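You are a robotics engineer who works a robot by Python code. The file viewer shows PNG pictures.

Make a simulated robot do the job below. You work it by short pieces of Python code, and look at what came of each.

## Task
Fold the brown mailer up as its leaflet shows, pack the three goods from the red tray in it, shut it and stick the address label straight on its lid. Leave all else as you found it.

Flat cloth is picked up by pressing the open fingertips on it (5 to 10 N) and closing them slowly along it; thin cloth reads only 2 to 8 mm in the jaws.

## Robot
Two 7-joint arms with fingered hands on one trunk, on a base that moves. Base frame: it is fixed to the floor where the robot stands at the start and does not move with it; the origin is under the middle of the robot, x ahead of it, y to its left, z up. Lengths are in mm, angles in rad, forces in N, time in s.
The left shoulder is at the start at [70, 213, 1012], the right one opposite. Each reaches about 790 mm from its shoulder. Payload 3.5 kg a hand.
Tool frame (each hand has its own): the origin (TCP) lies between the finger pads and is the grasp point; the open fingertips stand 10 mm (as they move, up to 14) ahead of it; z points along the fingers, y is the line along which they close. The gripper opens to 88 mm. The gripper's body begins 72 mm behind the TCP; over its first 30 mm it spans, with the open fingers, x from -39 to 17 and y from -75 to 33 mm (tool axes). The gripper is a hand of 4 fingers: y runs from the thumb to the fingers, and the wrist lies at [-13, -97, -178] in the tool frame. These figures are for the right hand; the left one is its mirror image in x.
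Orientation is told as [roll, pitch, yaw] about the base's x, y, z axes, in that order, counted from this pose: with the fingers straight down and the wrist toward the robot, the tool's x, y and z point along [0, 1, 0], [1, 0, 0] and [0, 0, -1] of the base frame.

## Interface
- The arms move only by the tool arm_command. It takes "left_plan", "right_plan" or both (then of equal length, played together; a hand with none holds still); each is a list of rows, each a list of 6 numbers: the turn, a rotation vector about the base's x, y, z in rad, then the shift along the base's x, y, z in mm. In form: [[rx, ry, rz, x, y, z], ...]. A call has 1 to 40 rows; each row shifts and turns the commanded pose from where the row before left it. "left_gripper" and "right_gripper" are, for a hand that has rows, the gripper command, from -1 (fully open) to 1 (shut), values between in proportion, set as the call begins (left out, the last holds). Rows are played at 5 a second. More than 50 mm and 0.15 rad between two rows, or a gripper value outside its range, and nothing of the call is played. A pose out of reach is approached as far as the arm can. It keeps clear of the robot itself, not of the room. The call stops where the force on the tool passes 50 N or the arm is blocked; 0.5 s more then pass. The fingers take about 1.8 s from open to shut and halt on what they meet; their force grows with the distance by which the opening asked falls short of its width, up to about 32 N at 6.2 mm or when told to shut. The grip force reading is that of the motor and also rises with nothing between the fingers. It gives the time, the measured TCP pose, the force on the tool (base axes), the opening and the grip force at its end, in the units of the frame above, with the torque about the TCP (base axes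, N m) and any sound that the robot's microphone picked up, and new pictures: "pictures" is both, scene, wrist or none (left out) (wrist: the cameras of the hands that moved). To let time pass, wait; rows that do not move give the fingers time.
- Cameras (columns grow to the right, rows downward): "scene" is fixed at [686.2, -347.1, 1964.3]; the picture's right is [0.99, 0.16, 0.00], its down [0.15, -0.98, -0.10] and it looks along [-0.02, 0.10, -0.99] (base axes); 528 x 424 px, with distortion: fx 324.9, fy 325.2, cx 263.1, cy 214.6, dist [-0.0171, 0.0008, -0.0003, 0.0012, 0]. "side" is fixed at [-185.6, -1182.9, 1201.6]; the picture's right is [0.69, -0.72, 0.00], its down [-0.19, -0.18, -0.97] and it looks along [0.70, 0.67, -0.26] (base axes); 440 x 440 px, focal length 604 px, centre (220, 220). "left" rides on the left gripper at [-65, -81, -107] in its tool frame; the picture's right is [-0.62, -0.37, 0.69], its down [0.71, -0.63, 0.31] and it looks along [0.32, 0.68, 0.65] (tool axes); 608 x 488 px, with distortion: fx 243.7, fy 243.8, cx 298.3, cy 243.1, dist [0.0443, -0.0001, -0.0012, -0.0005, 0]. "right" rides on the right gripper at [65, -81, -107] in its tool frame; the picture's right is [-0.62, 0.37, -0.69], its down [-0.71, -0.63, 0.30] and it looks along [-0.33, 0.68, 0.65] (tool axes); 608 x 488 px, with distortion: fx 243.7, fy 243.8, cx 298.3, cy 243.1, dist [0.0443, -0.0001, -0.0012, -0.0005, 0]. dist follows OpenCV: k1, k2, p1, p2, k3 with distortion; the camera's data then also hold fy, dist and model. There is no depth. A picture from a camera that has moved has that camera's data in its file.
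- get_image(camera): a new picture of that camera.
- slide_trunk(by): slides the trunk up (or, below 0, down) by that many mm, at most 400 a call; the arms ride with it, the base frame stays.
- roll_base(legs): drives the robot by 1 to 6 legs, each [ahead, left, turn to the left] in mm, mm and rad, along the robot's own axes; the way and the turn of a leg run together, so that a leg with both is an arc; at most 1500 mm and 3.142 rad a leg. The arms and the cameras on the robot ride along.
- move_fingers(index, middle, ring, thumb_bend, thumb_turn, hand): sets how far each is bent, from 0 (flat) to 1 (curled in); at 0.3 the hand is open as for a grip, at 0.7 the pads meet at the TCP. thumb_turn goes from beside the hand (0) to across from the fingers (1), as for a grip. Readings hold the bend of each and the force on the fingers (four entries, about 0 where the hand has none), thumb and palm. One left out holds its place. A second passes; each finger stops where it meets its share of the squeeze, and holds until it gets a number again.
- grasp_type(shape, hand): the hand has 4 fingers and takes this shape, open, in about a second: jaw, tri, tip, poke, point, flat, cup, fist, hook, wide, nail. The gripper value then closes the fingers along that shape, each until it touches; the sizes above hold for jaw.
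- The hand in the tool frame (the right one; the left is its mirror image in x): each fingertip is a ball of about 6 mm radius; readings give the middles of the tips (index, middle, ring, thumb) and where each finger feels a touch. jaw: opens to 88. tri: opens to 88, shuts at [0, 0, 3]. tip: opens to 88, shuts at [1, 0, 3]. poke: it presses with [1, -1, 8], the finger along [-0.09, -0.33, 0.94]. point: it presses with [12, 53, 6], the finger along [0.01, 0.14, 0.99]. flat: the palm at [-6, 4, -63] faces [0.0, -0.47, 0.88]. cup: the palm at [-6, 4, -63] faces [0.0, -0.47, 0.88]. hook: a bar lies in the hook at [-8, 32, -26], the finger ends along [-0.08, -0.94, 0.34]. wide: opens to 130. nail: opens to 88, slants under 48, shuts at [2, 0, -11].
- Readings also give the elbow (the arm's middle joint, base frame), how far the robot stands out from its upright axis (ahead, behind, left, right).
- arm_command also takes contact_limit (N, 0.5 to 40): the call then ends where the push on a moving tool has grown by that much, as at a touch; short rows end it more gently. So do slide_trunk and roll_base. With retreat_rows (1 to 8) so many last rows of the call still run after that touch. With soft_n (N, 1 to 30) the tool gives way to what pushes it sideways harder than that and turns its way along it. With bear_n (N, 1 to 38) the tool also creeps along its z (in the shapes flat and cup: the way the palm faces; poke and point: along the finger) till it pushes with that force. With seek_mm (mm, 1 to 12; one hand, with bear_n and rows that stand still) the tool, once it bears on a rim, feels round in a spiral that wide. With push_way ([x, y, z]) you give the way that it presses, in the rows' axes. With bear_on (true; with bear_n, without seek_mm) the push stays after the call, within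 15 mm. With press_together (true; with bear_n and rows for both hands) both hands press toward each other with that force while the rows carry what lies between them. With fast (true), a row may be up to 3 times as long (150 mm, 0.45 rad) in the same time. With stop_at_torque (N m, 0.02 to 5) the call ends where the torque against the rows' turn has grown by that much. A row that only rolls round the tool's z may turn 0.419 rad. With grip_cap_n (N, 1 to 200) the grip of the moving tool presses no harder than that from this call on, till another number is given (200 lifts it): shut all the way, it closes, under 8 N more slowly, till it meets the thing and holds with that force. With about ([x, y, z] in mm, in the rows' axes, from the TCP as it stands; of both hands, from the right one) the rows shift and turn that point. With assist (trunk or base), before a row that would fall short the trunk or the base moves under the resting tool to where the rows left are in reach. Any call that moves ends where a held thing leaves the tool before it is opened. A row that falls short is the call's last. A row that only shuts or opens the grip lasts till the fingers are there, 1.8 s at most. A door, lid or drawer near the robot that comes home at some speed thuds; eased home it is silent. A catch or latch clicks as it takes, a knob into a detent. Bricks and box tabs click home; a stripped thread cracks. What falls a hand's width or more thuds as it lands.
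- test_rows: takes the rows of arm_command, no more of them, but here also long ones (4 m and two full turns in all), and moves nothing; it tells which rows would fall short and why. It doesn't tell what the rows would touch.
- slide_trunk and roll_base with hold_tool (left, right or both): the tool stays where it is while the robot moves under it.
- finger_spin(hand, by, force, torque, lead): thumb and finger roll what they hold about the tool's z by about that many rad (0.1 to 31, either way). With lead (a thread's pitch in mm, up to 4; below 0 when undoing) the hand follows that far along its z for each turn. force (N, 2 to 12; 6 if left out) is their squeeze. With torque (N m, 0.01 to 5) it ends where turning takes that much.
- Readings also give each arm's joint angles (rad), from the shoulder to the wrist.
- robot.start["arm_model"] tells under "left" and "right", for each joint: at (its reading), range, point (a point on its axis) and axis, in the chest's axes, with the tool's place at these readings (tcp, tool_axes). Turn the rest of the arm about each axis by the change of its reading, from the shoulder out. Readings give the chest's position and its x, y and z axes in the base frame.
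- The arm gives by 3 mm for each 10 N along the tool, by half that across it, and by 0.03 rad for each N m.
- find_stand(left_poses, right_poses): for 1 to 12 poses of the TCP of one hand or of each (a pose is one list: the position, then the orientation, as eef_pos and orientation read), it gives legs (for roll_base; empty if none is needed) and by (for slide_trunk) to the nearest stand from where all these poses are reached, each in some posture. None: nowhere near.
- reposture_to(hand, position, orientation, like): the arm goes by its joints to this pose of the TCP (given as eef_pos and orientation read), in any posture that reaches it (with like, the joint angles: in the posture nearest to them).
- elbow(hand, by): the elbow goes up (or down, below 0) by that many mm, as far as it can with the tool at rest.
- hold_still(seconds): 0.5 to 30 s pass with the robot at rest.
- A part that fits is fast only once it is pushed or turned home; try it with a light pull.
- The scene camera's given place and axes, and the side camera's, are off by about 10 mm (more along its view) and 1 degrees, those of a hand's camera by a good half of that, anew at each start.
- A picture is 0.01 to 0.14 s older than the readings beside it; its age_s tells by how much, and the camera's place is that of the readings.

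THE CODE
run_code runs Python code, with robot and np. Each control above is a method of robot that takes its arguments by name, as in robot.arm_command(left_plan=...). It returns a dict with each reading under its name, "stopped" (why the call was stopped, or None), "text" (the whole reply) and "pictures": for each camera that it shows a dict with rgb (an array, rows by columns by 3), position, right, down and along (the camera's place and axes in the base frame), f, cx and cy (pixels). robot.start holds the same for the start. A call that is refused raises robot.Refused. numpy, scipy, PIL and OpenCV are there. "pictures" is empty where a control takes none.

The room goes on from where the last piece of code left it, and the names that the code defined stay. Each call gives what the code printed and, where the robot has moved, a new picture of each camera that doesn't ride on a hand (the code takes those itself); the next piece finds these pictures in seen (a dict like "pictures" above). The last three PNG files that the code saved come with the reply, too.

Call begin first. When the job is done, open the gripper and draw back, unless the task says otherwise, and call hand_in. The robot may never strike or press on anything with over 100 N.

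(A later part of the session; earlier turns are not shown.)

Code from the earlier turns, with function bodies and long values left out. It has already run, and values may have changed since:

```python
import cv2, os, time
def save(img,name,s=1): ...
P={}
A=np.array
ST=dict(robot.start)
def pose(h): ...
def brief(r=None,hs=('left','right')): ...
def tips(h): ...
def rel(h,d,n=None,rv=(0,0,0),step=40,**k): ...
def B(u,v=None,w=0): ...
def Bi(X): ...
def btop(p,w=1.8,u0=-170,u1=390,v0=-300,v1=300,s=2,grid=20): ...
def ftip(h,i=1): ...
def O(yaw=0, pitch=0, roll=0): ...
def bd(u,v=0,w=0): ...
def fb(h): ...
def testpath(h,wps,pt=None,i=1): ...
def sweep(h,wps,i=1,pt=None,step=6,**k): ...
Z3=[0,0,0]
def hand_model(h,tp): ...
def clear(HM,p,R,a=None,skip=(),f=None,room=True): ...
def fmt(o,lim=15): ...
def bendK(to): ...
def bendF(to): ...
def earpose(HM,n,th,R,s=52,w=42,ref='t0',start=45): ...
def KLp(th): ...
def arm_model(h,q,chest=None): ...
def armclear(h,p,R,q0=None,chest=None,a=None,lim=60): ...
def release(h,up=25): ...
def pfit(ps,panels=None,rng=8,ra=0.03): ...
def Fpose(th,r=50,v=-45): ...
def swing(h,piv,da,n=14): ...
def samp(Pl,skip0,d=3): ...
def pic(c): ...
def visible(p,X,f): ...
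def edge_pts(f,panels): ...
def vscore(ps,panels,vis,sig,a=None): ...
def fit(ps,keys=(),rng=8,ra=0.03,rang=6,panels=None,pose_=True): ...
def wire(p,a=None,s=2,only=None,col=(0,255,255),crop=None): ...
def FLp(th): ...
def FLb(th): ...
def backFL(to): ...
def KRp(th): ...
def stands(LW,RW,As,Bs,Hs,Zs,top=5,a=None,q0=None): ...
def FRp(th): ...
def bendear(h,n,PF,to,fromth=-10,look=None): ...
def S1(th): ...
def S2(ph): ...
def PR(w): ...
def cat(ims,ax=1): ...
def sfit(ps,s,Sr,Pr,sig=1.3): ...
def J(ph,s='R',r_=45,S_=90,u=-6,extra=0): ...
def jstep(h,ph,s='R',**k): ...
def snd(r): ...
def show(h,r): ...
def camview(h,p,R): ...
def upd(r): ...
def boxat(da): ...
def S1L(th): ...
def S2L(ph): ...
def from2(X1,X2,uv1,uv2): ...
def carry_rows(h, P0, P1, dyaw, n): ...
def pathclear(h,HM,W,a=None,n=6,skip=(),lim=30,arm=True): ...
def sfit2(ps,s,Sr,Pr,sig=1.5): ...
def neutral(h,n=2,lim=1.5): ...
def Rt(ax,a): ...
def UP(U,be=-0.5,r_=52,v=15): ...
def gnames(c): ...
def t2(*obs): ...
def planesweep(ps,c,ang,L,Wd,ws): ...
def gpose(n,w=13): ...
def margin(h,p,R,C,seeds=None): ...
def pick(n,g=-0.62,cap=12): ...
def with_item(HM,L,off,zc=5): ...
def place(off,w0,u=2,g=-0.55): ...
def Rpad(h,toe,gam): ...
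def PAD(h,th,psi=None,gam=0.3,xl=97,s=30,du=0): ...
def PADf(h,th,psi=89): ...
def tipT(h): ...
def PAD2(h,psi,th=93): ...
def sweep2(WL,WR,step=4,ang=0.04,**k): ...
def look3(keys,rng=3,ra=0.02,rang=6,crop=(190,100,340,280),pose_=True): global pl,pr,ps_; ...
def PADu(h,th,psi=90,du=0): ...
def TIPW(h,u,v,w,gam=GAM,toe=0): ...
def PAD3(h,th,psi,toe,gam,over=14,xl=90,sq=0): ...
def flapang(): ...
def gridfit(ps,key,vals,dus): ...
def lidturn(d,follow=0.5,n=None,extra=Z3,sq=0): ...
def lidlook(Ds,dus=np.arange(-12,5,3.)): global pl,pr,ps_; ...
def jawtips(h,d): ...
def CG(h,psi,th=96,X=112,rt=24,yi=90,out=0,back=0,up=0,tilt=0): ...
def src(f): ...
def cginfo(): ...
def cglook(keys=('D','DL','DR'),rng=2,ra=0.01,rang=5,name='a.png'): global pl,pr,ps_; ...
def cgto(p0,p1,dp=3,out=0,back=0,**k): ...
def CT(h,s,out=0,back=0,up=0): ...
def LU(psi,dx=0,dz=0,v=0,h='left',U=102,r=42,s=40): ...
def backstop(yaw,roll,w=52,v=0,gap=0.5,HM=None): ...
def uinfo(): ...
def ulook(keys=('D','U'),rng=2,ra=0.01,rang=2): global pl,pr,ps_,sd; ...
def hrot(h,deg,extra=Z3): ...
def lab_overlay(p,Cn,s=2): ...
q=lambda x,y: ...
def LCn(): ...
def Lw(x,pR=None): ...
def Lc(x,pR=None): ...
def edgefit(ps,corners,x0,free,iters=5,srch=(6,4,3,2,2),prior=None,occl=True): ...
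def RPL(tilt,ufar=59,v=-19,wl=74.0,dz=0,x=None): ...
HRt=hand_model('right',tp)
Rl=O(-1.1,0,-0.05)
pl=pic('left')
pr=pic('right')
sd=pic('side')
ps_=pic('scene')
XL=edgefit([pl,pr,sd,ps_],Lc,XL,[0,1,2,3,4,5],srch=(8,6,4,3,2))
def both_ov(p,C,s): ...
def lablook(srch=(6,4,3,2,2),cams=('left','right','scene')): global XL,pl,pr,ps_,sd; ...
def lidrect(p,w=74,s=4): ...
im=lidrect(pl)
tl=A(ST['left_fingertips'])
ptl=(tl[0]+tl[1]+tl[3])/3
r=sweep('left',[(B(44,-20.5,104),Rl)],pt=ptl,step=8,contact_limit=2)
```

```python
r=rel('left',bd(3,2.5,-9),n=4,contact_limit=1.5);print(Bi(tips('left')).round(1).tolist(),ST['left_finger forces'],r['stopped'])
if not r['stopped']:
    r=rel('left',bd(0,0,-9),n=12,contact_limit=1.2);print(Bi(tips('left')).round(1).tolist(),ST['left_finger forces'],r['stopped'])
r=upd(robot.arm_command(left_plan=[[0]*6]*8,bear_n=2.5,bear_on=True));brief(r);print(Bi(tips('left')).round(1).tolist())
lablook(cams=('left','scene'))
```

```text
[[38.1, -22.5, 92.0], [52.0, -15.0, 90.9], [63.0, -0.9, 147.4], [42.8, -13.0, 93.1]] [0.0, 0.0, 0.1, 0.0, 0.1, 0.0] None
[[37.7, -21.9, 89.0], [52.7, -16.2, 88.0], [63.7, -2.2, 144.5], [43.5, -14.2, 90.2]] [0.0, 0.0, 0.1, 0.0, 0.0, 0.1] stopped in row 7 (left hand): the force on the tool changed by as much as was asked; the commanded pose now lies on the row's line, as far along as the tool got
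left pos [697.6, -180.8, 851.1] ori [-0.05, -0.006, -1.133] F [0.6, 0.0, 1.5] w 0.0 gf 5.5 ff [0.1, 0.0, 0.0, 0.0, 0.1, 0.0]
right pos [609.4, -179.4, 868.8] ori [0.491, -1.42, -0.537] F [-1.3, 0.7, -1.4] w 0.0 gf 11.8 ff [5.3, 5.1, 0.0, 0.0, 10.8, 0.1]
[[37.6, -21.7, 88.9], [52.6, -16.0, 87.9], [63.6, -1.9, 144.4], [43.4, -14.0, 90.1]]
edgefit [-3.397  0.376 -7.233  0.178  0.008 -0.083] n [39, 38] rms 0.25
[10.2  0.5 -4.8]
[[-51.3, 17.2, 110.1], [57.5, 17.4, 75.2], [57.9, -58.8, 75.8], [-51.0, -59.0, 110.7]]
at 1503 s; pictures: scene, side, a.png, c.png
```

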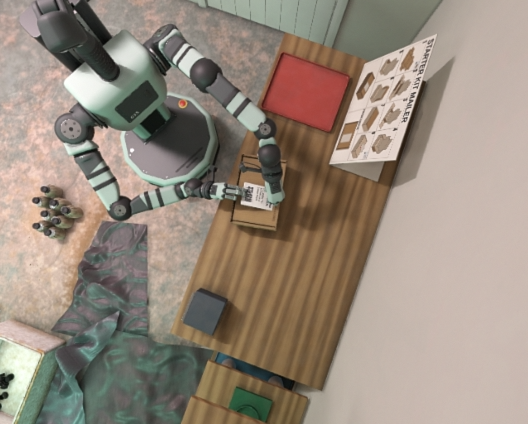

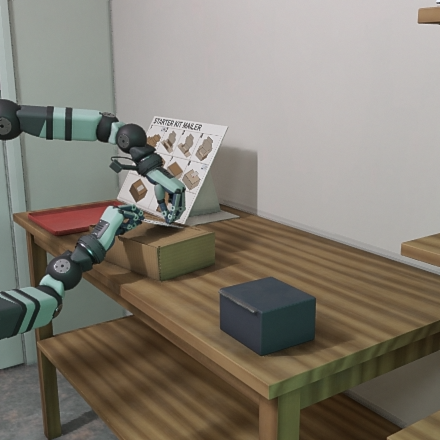

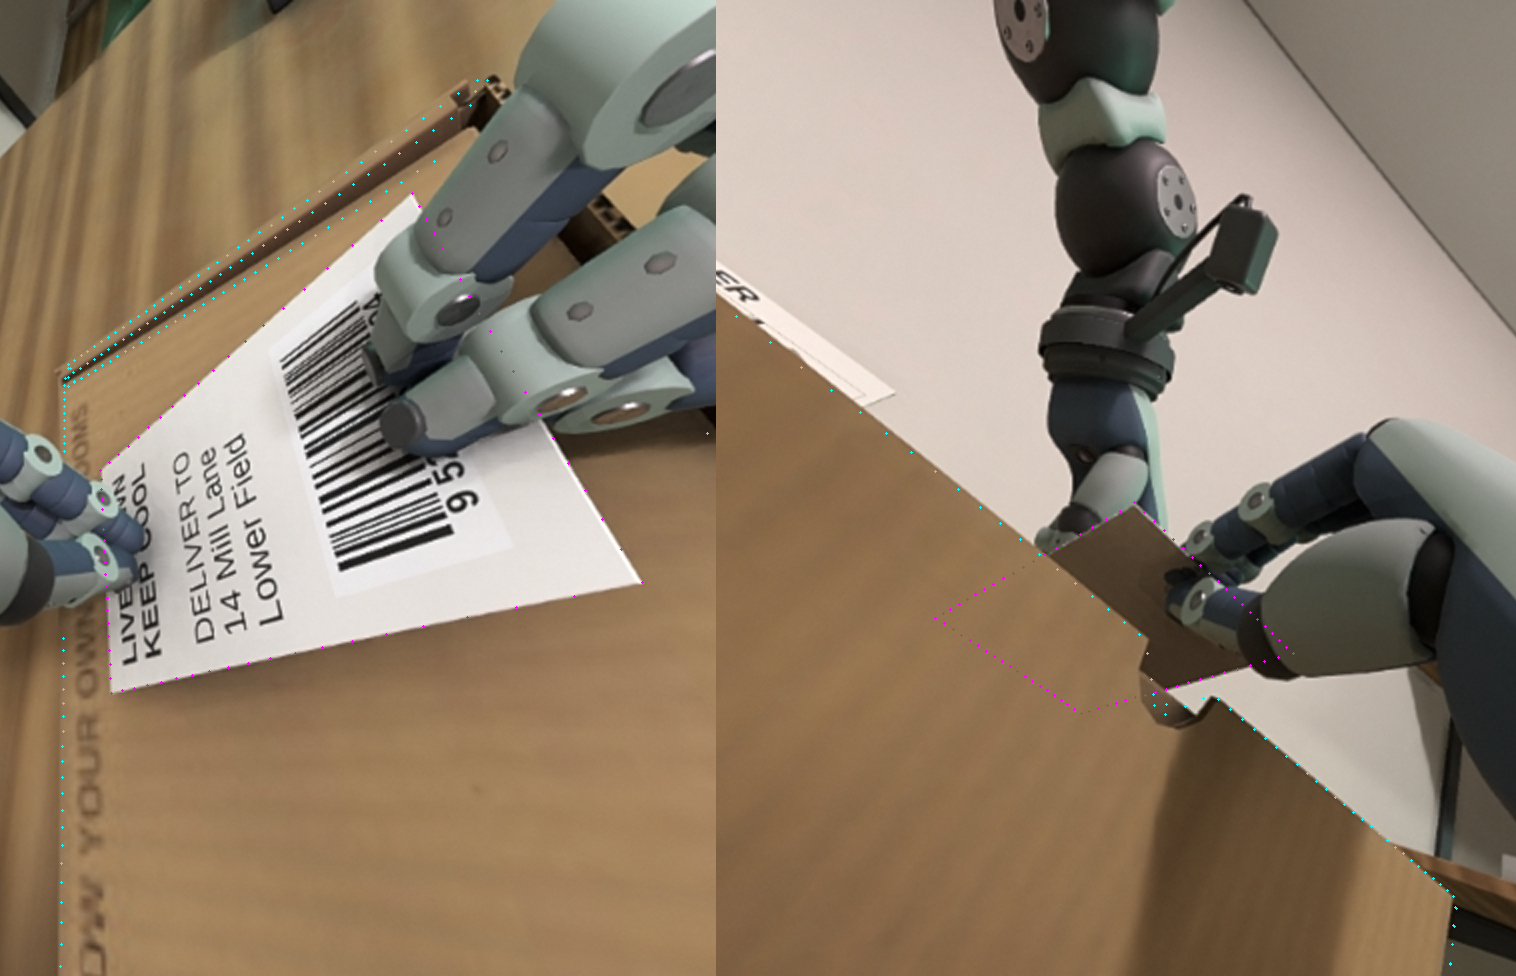

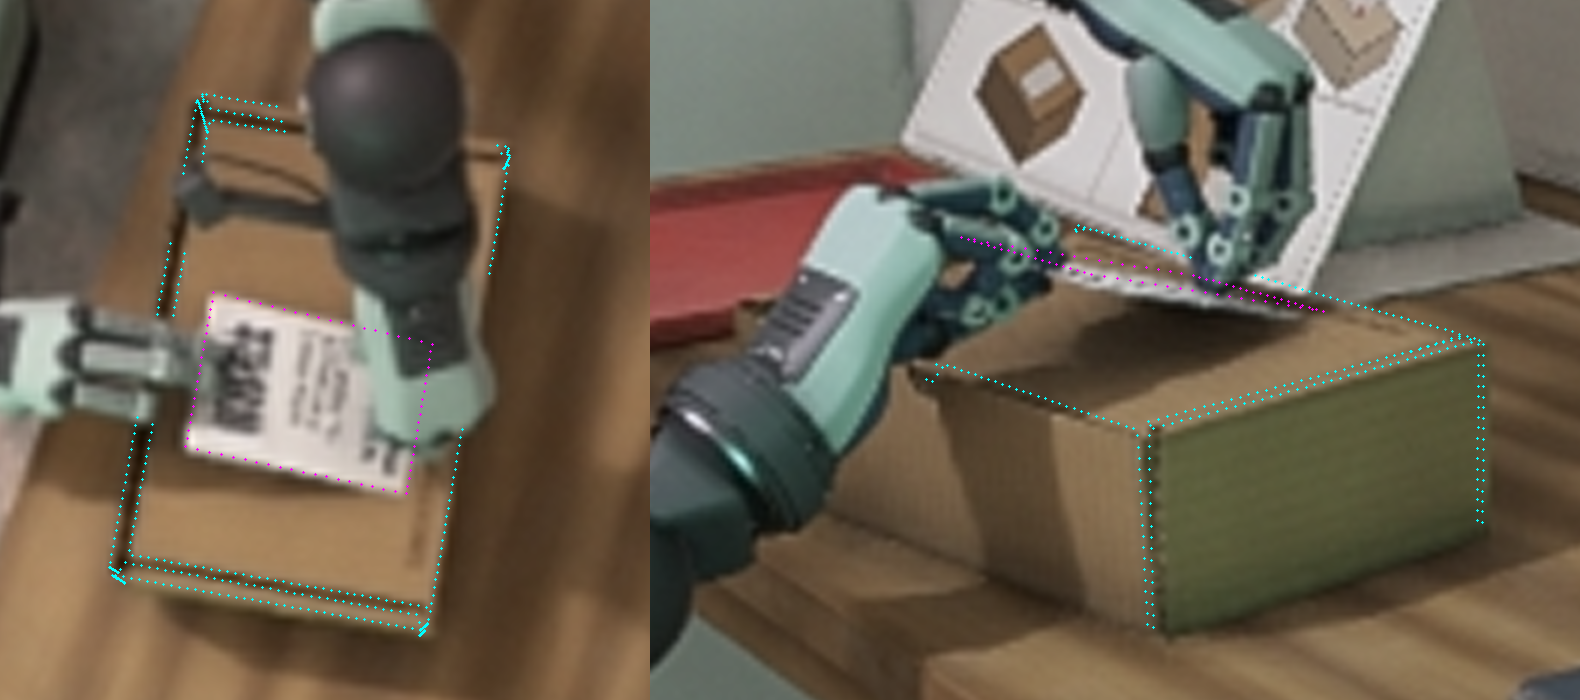

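```python
print(r['text'][:900])
r=upd(robot.hold_still(seconds=1.5));brief(r);print(Bi(tips('left')).round(1).tolist());print({k:v for k,v in r.items() if 'touch' in k})
```

```text
t: 1502.5
left_eef_pos: [697.6, -180.8, 851.1]
left_orientation: [-0.05, -0.006, -1.133]
left_force: [0.6, 0.0, 1.5]
left_mean force: [0.25, 0.21, 2.37]
left_still pressing with: 2.5
left_ft_torque: [0.04, 0.04, 0.02]
left_gripper_width: 0.0
left_gripper_force: 5.5
left_shape: tri
left_bend: [0.71, 0.71, 1.0, 0.7, 1.0]
left_finger forces: [0.1, 0.0, 0.0, 0.0, 0.1, 0.0]
left_fingertips: [[-8.2, 1.7, 3.1], [7.8, 3.4, 3.3], [21.1, -3.9, -53.9], [0.4, -2.5, 1.5]]
left_joint angles: [2.232, -0.103, -0.213, 0.913, -0.663, -0.592, 0.147]
left_elbow: [466.6, 106.7, 1073.1]
right_eef_pos: [609.4, -179.4, 868.8]
right_orientation: [0.491, -1.42, -0.537]
right_force: [-1.3, 0.7, -1.4]
right_mean force: [-0.13, -0.02, -0.44]
right_ft_torque: [0.01, 0.02, -0.02]
right_gripper_width: 0.0
right_gripper_force: 11.8
right_shape: tri
right_bend: [0.7, 0.71, 1.0, 0.7, 1.0]
right_finger forces: [5.3, 5.1, 0
left pos [697.5, -180.6, 851.1] ori [-0.05, -0.005, -1.13] F [1.4, -1.3, 1.5] w 0.0 gf 6.5 ff [0.0, 0.0, 0.0, 0.1, 0.0, 0.0]
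right pos [609.3, -179.5, 868.8] ori [0.49, -1.418, -0.537] F [0.1, -0.3, -1.0] w 0.0 gf 11.9 ff [5.2, 5.2, 0.0, 0.0, 10.8, 0.0]
[[38.4, -22.2, 89.0], [52.5, -15.8, 87.9], [63.5, -1.7, 144.4], [43.3, -13.8, 90.1]]
{'right_touch': [[7.1, -1.3, 3.5], [-6.9, 0.7, 1.9], None, [-0.1, -0.1, 2.4]]}
at 1506 s; pictures: scene, side
```

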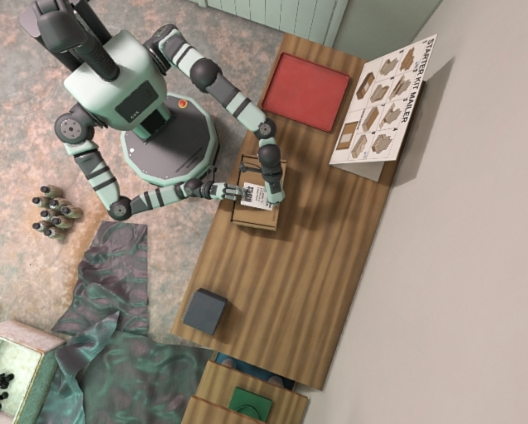

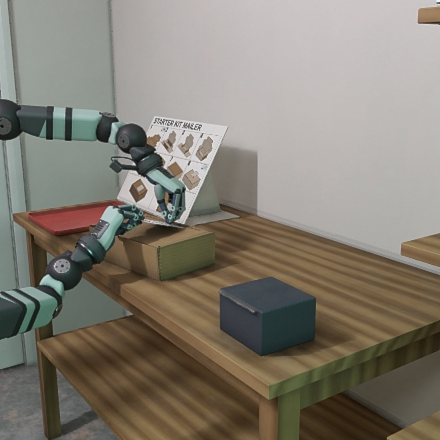

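```python
XLw=Lc(XL)
r=upd(robot.arm_command(right_plan=[[0]*6]*5,right_gripper=0.86));brief(r);print(Bi(tips('right')).round(1).tolist(),Bi(tips('left')).round(1)[0],r.get('left_still pressing with'))
print(fmt(clear(hand_model('right',ST['right_fingertips']),*pose('right')),30))
XL[1]-=5;XL[3]-=0.045
lablook(cams=('left','scene'),srch=(12,8,4,3,2))
```

```text
left pos [698.2, -180.8, 851.7] ori [-0.051, -0.008, -1.131] F [0.3, -0.3, 3.4] w 0.0 gf 5.7 ff [0.0, 0.0, 0.0, 0.1, 0.0, 0.0]
right pos [609.3, -179.3, 868.9] ori [0.487, -1.419, -0.537] F [0.2, -0.5, 0.1] w 5.8 gf 0.1 ff [0.0, 0.0, 0.1, 0.0, 0.7, 0.1]
[[-38.5, -10.9, 115.9], [-40.2, -25.0, 115.8], [-99.9, -36.7, 111.0], [-43.0, -16.2, 100.4]] [ 39.  -22.8  89.7] 2.5
F:5(th) D:12(th) U:12(th)
edgefit [-4.52  -5.1   -9.334  0.148  0.016 -0.083] n [38, 37] rms 0.23
[ 8.5  0.9 -4.8]
[[-54.3, 16.7, 105.0], [55.5, 17.2, 73.2], [56.0, -59.0, 73.8], [-53.8, -59.5, 105.6]]
at 1511 s; pictures: scene, side, a.png, c.png
```

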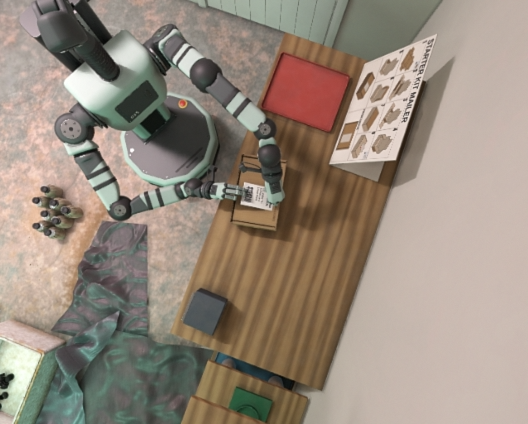

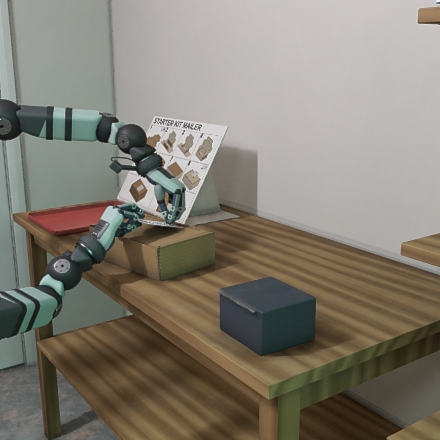

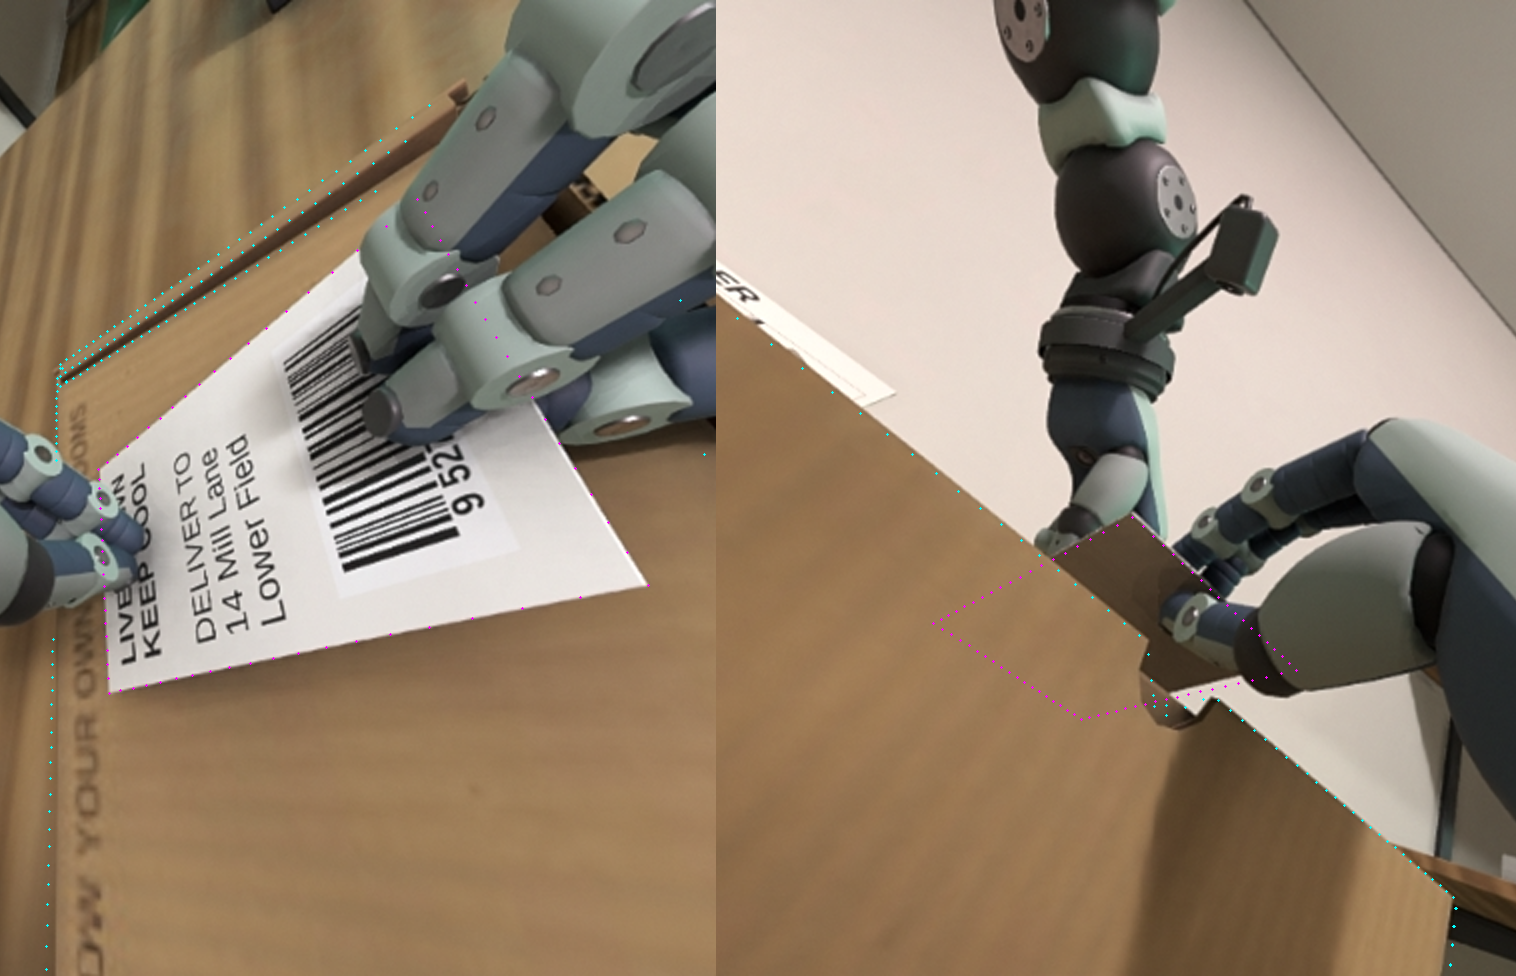

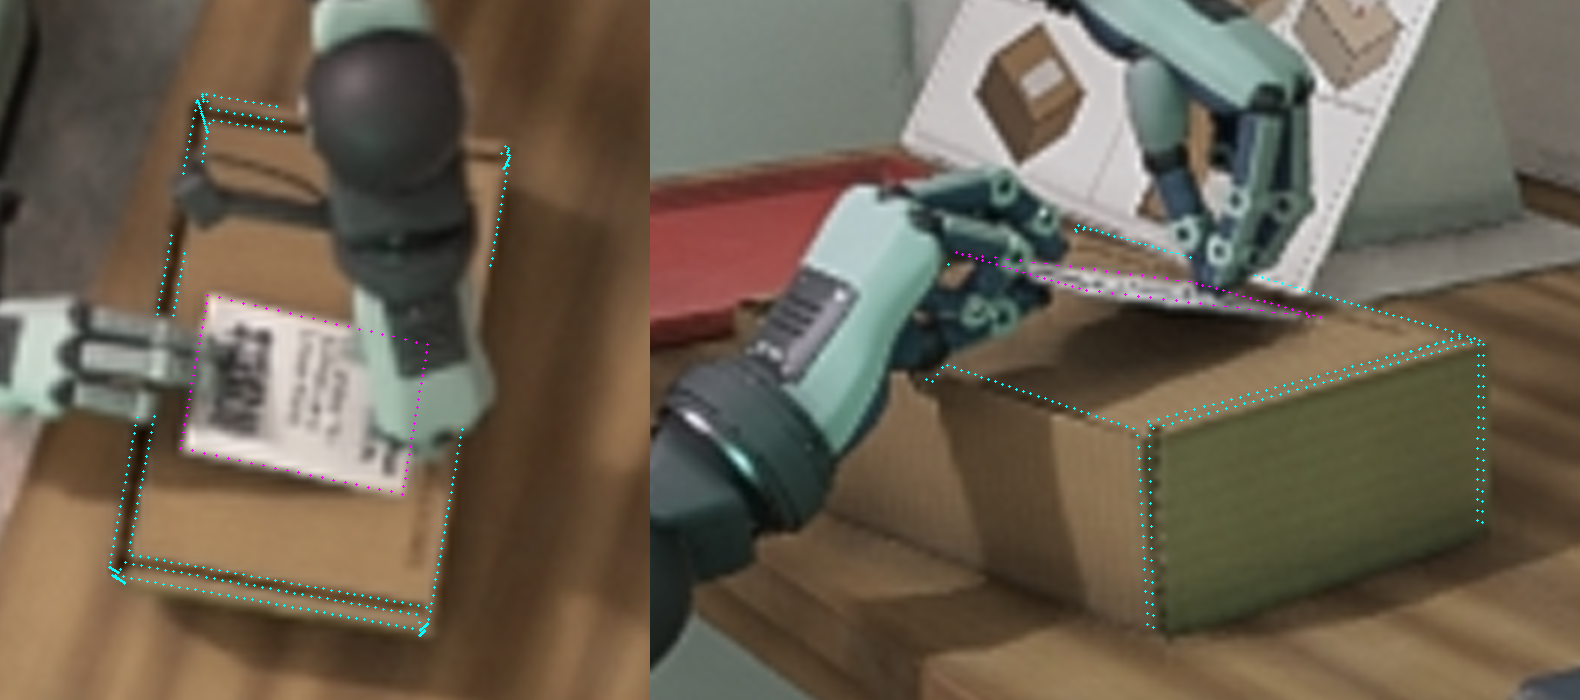

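```python
r=rel('right',bd(-28,0,1.5),n=20,contact_limit=4);brief(r);print(Bi(tips('right')).round(1).tolist(),Bi(tips('left')).round(1)[0],r.get('left_still pressing with'))
r=upd(robot.hold_still(seconds=2.5));print(Bi(tips('left')).round(1).tolist(),r.get('left_mean force'),r['left_force'],r.get('left_still pressing with'))
pl=pic('left');pr=pic('right');sd=pic('side');ps_=pic('scene')
def Lflat(x):
    c,s=np.cos(x[2]),np.sin(x[2]);out=[]
    for du,dv in((-57.15,38.1),(57.15,38.1),(57.15,-38.1),(-57.15,-38.1)):
        u=x[0]+c*du-s*dv;out.append(B(u,x[1]+s*du+c*dv,x[3]+x[4]*u))
    return A(out)
XF=edgefit([pl,ps_],Lflat,[-1,-20.5,0,73.5,0.02],[0,1,2,3],srch=(10,6,4,3,2))
save(cat([both_ov(pl,Lflat(XF),2)[:,500:],both_ov(pr,Lflat(XF),2)[:,100:900]]),'a.png');save(cat([both_ov(ps_,Lflat(XF),7)[980:1680,1500:2150],both_ov(sd,Lflat(XF),6)[1050:1750,450:1380]]),'c.png')
```

```text
left pos [698.4, -181.0, 845.3] ori [-0.05, -0.006, -1.132] F [0.1, -0.2, 0.2] w 0.0 gf 6.4 ff [0.0, 0.0, 0.0, 0.1, 0.0, 0.0]
right pos [581.8, -179.9, 870.7] ori [0.487, -1.419, -0.535] F [0.6, 1.0, -0.5] w 6.4 gf 0.1 ff [0.0, 0.1, 0.0, 0.0, 0.0, 0.0]
[[-65.8, -13.0, 120.6], [-67.0, -27.3, 118.6], [-119.8, -38.0, 109.8], [-70.5, -17.6, 102.2]] [ 39.2 -23.   83.3] 2.5
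[[39.2, -23.3, 82.9], [53.4, -16.5, 81.7], [64.8, -3.8, 139.2], [44.2, -14.5, 83.9]] [0.54, -0.25, 2.66] [0.1, -1.2, 2.3] 2.5
edgefit [ -0.551 -20.461   0.003  72.988   0.02 ] n [51, 45] rms 0.3
at 1518 s; pictures: scene, side, a.png, c.png
```

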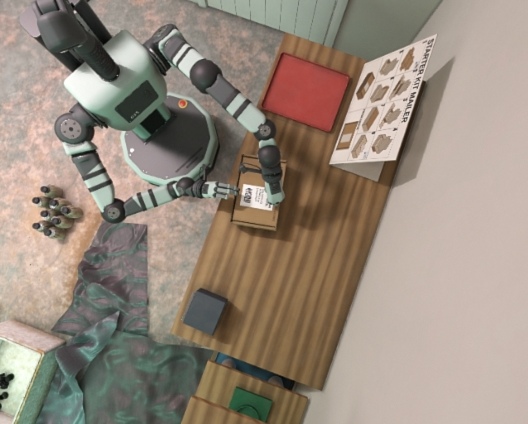

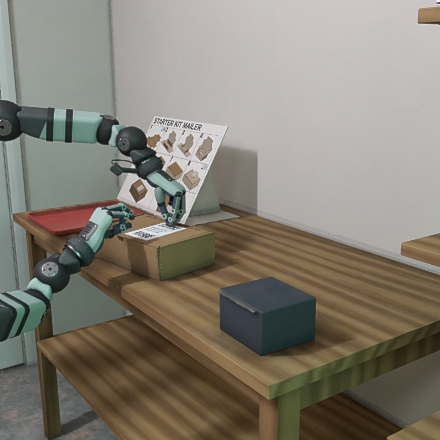

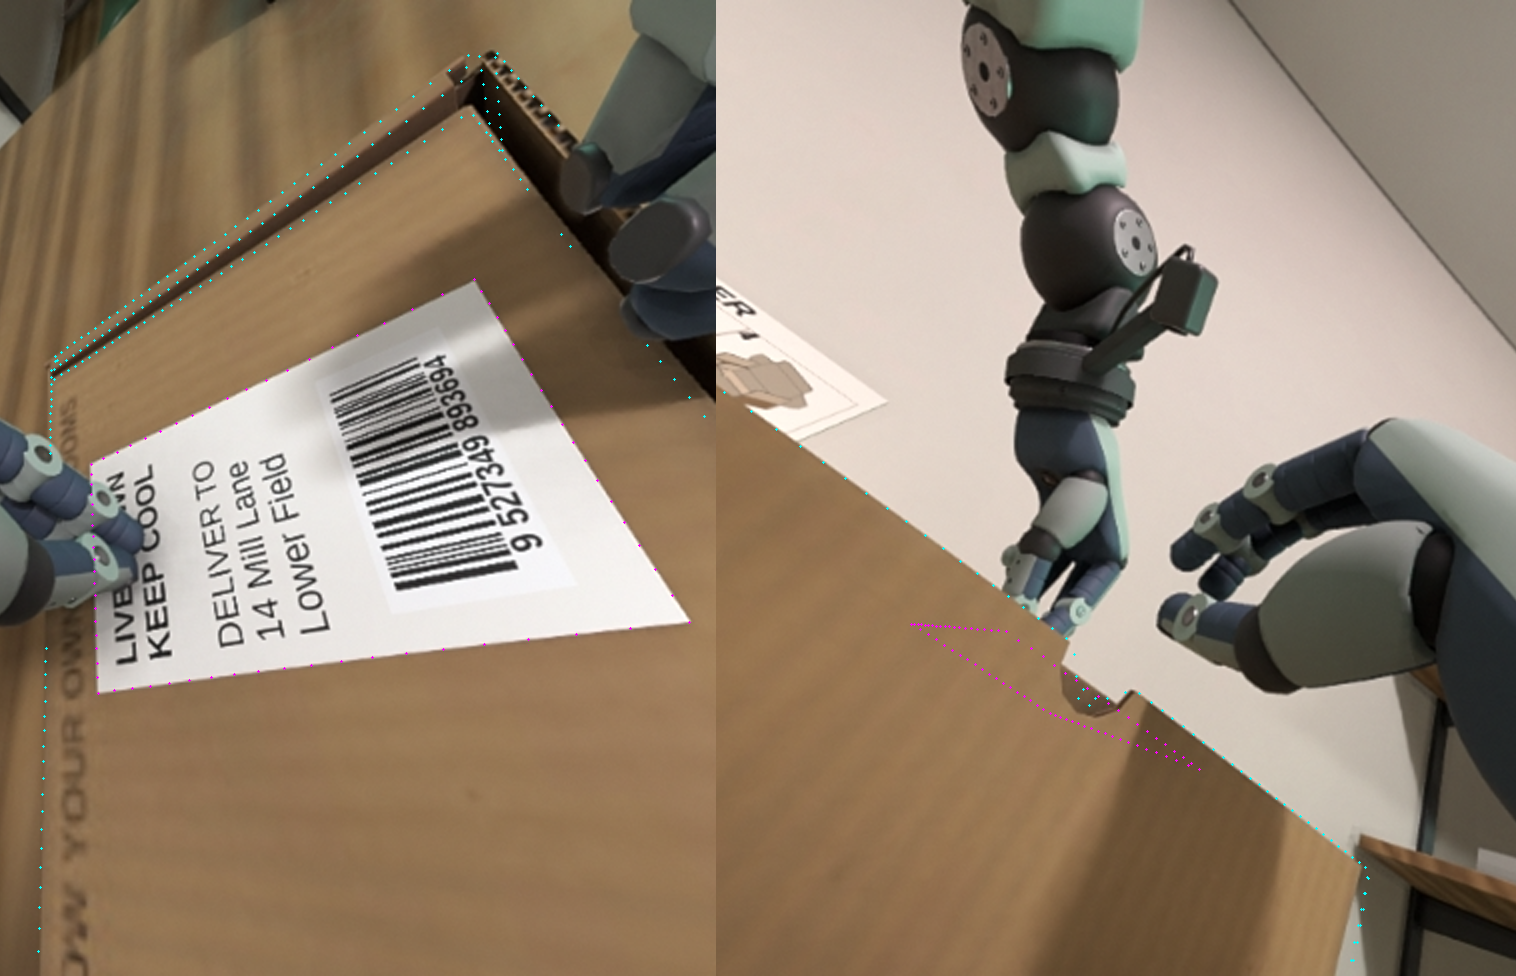

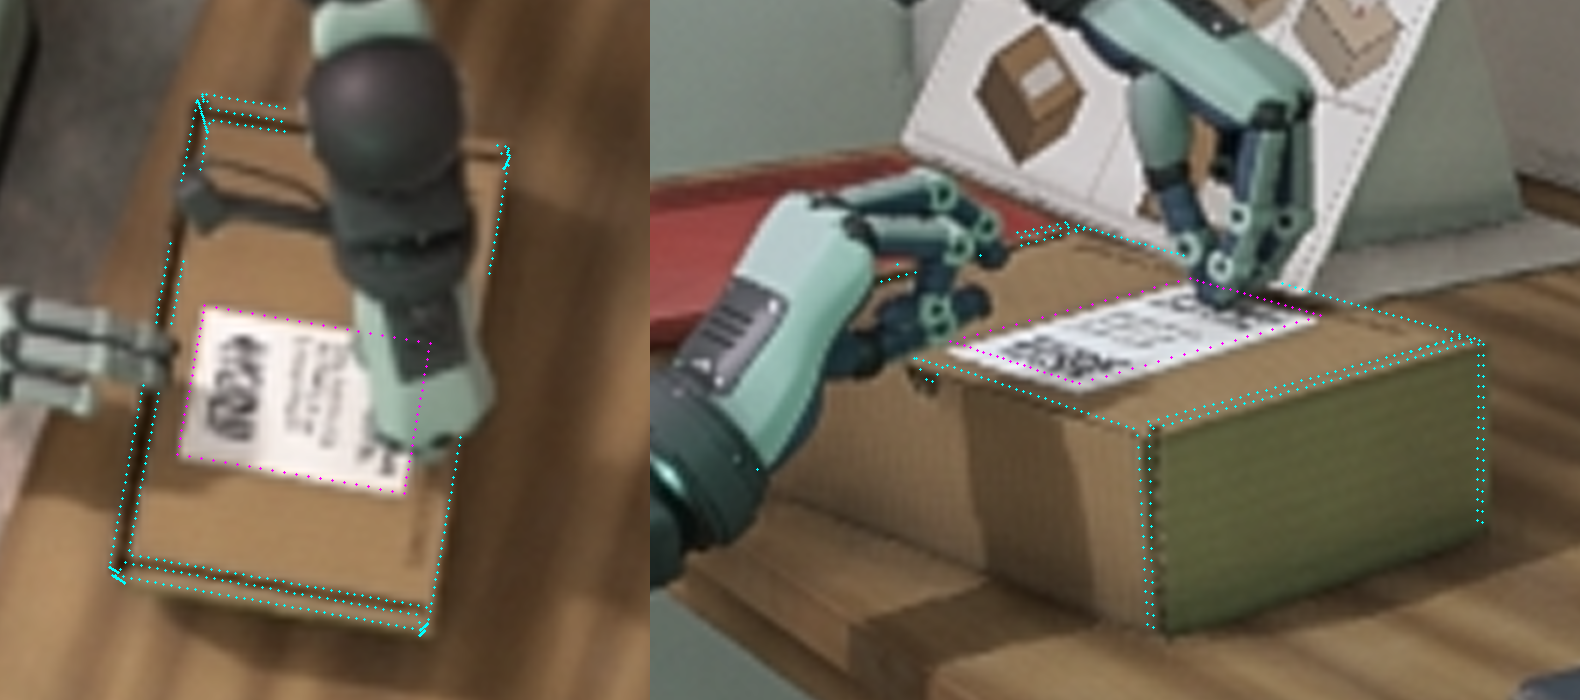

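```python
Wr=[(pose('right')[0]+bd(-45,-10,12),pose('right')[1]),(pose('right')[0]+bd(-75,-110,30),pose('right')[1])]
pathclear('right',HRt,Wr,lim=30);ok=testpath('right',Wr,pt=Z3)
if ok: r=sweep('right',Wr,pt=Z3,step=12)
r=upd(robot.arm_command(left_plan=[[0]*6]*12,bear_n=8));print('far',r.get('left_mean force'),Bi(tips('left'))[1].round(1))
r=rel('left',[0,0,14.],n=3)
ptm=ftip('left',1)
for u,v in((0,-20.5),(-38,-20.5),(-38,4),(-38,-43),(42,-43),(42,4)):
    W=[(B(u,v,96),Rl),(B(u,v,84),Rl)]
    r=sweep('left',W[:1],pt=ptm,step=20);r=sweep('left',W[1:],pt=ptm,step=4,contact_limit=3)
    r=upd(robot.arm_command(left_plan=[[0]*6]*14,bear_n=8));print((u,v),r.get('left_mean force'),Bi(tips('left'))[1].round(1),r['stopped'])
    r=rel('left',[0,0,16.],n=3)
r=sweep('left',[(B(30,-10,135),Rl)],pt=ptm,step=15)
pl=pic('left');pr=pic('right');sd=pic('side');ps_=pic('scene')
XF=edgefit([pl,ps_],Lflat,XF,[0,1,2,3],srch=(10,6,4,3,2))
save(both_ov(pl,Lflat(XF),2),'a.png')
```

```text
0 [-117.  -29.  123.] F:21(th) U:30(th) D:30(th) | err 0 m 0.48
1 [-147. -129.  141.]  | err 0 m 0.51
right every row is in reach
far [1.24, -1.31, 6.92] [ 51.3 -14.9  81.8]
(0, -20.5) [0.78, -0.36, 6.91] [  2.3 -18.7  81.4] None
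(-38, -20.5) [-0.55, -0.47, 6.85] [-40.  -19.7  79.7] None
(-38, 4) [0.23, -0.09, 6.66] [-39.4   5.3  80.1] None
(-38, -43) [0.54, -0.22, 6.49] [-39.  -41.7  79.8] None
(42, -43) [0.82, -0.43, 7.29] [ 41.2 -42.9  81.5] None
(42, 4) [-0.6, -0.08, 7.17] [41.5  6.  83.4] None
edgefit [ -1.218 -20.641   0.003  72.718   0.02 ] n [56, 48] rms 0.3
at 1568 s; pictures: scene, side, a.png
```

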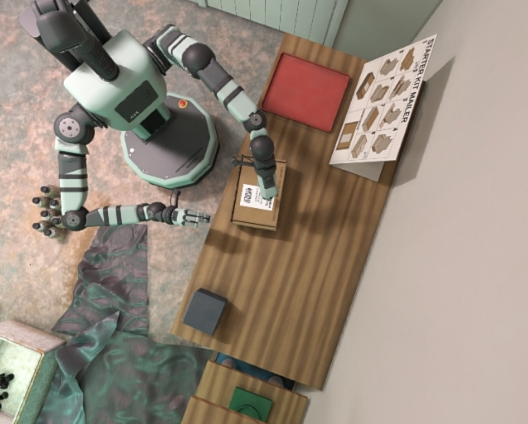

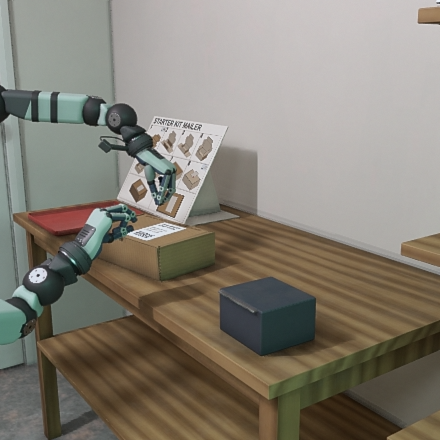

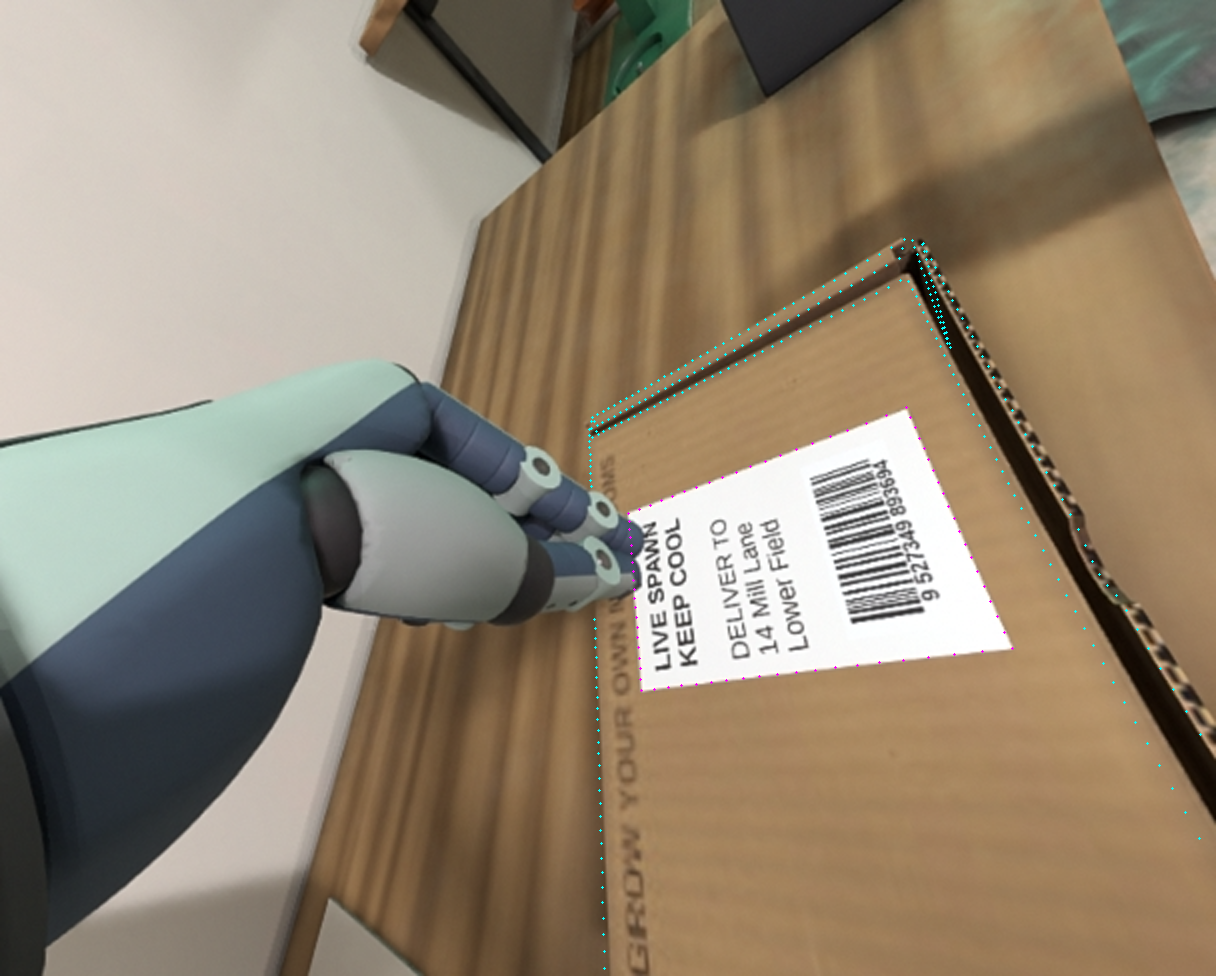

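```python
plA=pic('left');imA=btop(plA,w=73.5,u0=-95,u1=95,v0=-135,v1=135,s=4,grid=0)
r=sweep('left',[(B(0,-20.5,96),Rl)],pt=ptm,step=20);r=sweep('left',[(B(0,-20.5,84),Rl)],pt=ptm,step=4,contact_limit=3)
r=upd(robot.arm_command(left_plan=[[0]*6]*14,bear_n=12));print(r.get('left_mean force'),Bi(tips('left'))[1].round(1))
r=upd(robot.arm_command(left_plan=[[0]*6]*8,bear_n=6));p0_=pose('left')[0]
r=upd(robot.arm_command(left_plan=[list(map(float,np.r_[0,0,0,bd(0,0.75,0)]))]*8,bear_n=6));print('rub',fb('left'),(Bi(pose('left')[0])-Bi(p0_)).round(1),r['stopped'])
r=rel('left',[0,0,16.],n=3)
r=sweep('left',[(B(30,-10,135),Rl)],pt=ptm,step=15)
plB=pic('left');imB=btop(plB,w=73.5,u0=-95,u1=95,v0=-135,v1=135,s=4,grid=0)
def shift(box):
    y0,y1,x0,x1=box;a=cv2.cvtColor(imA[y0:y1,x0:x1],cv2.COLOR_RGB2GRAY).astype(np.float32);b=cv2.cvtColor(imB[y0:y1,x0:x1],cv2.COLOR_RGB2GRAY).astype(np.float32)
    m=36;res=cv2.matchTemplate(b,a[m:-m,m:-m],cv2.TM_CCOEFF_NORMED);_,mx,_,loc=cv2.minMaxLoc(res);return (loc[0]-m)/4,(loc[1]-m)/4,round(mx,2)
print('lid print',shift((55,180,200,500)),'label text',shift((230,430,460,780)),'barcode',shift((400,620,460,790)))
save(cat([imA[:,200:1000],imB[:,200:1000]]),'a.png')
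```

```text
[0.93, -0.45, 10.3] [ -0.5 -18.3  81.6]
rub [-0.  -2.1  5.6] [-0.9  2.8  0.4] None
lid print (-0.25, -3.0, 0.99) label text (0.0, -2.5, 0.95) barcode (0.0, -2.25, 0.95)
at 1582 s; pictures: scene, side, a.png
```

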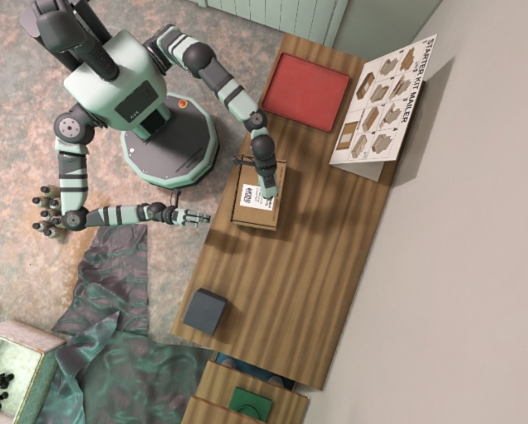

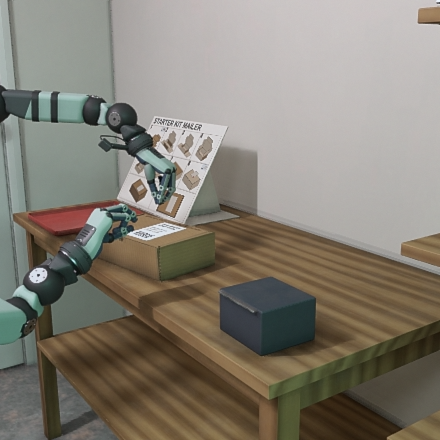

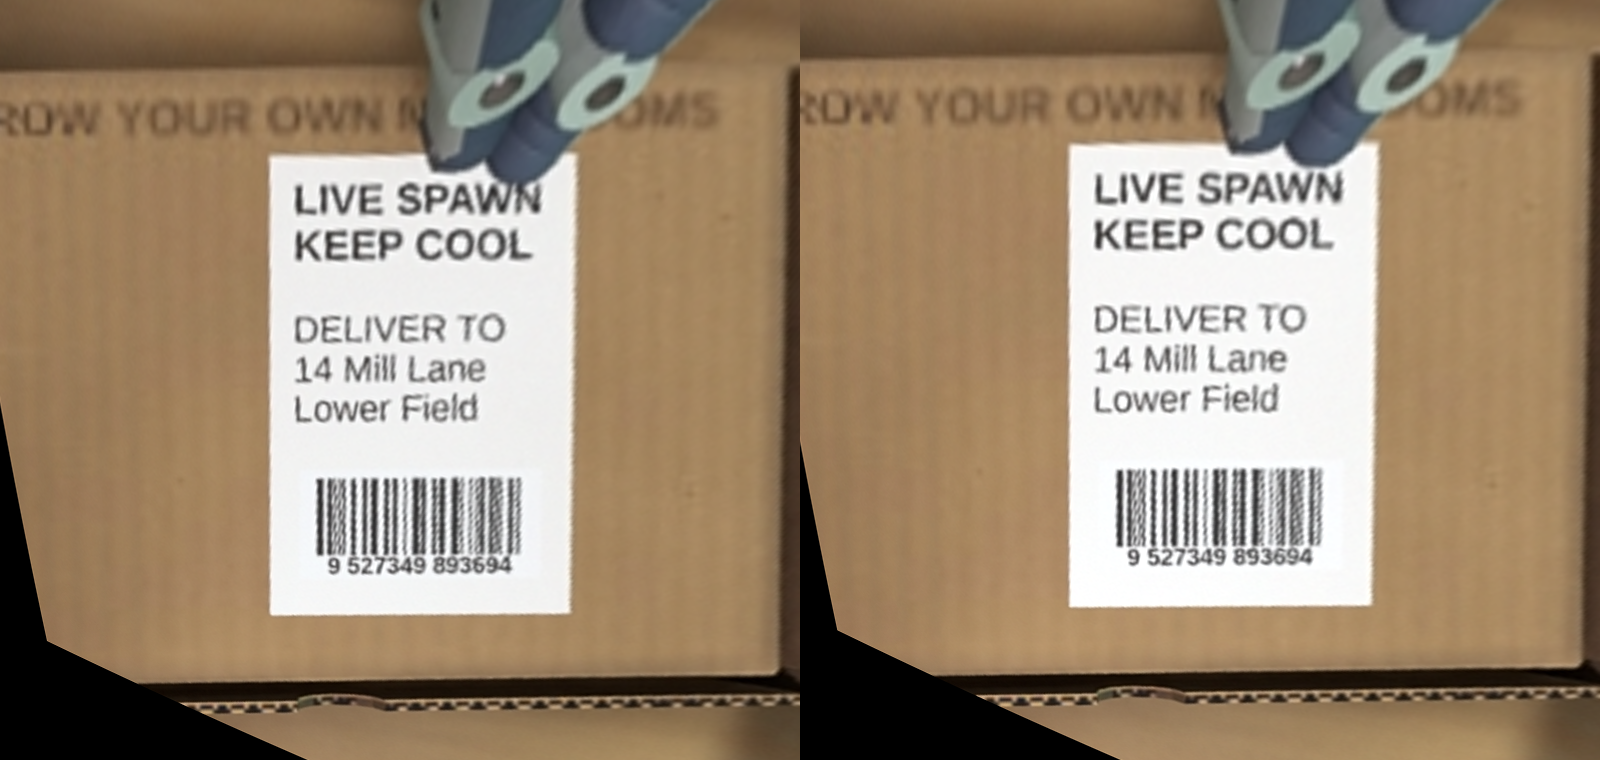

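```python
r=upd(robot.arm_command(left_plan=[[0]*6]*5,left_gripper=-0.3))
ptm=(ftip('left',0)+ftip('left',1))/2;print(ST['left_fingertips'])
Rl2=O(-1.1,0.16,0)
HM=hand_model('left',ST['left_fingertips'])
W=[(B(0,-24,110),Rl2),(B(0,-24,84),Rl2)]
pathclear('left',HM,[(w[0]-w[1]@ptm,w[1]) for w in W],lim=20)
if testpath('left',W,pt=ptm):
    r=sweep('left',W[:1],pt=ptm,step=12);plA=pic('left')
    r=sweep('left',W[1:],pt=ptm,step=4,contact_limit=3)
    r=upd(robot.arm_command(left_plan=[[0]*6]*10,bear_n=6,push_way=[0,0,-1]));print(r.get('left_mean force'),ST['left_finger forces'],Bi(tips('left')).round(1).tolist());p0_=pose('left')[0]
    for k in range(3):
        r=upd(robot.arm_command(left_plan=[list(map(float,np.r_[0,0,0,bd(0,0.6,0)]))]*4+[[0]*6]*3,bear_n=6,push_way=[0,0,-1]));print('rub',r.get('left_mean force'),ST['left_finger forces'],(Bi(pose('left')[0])-Bi(p0_)).round(1),r['stopped'])
    r=rel('left',[0,0,16.],n=3);r=sweep('left',W[:1],pt=ptm,step=12);plB=pic('left')
    imA=btop(plA,w=73.5,u0=-95,u1=95,v0=-135,v1=135,s=4,grid=0);imB=btop(plB,w=73.5,u0=-95,u1=95,v0=-135,v1=135,s=4,grid=0)
    save(cat([imA[:,200:1000],imB[:,200:1000]]),'a.png')
```

```text
[[-8.0, 35.1, 4.1], [6.6, 34.4, 3.5], [21.5, -6.0, -47.3], [0.3, -34.9, 3.2]]
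0 [-15.   6. 119.]  | err 0 m 0.33
1 [-15.   6.  93.] D:6(t0) | err 0 m 0.34
left every row is in reach
[-0.36, -0.24, 4.6] [0.1, 6.2, 0.1, 0.0, 0.1, 0.0] [[-5.4, -27.6, 79.6], [7.6, -21.4, 81.0], [5.8, 12.8, 136.5], [-30.0, 36.3, 91.4]]
rub [-1.39, -0.82, 6.0] [0.1, 5.3, 0.0, 0.0, 0.0, 0.0] [-1.9  1.3  1.1] None
rub [-0.14, -2.38, 5.89] [0.0, 5.0, 0.0, 0.0, 0.0, 0.1] [-1.2  4.5  0.3] None
rub [-0.69, -2.44, 6.48] [0.0, 6.7, 0.0, 0.1, 0.0, 0.0] [-0.9  5.9  1.7] None
at 1598 s; pictures: scene, side, a.png
```

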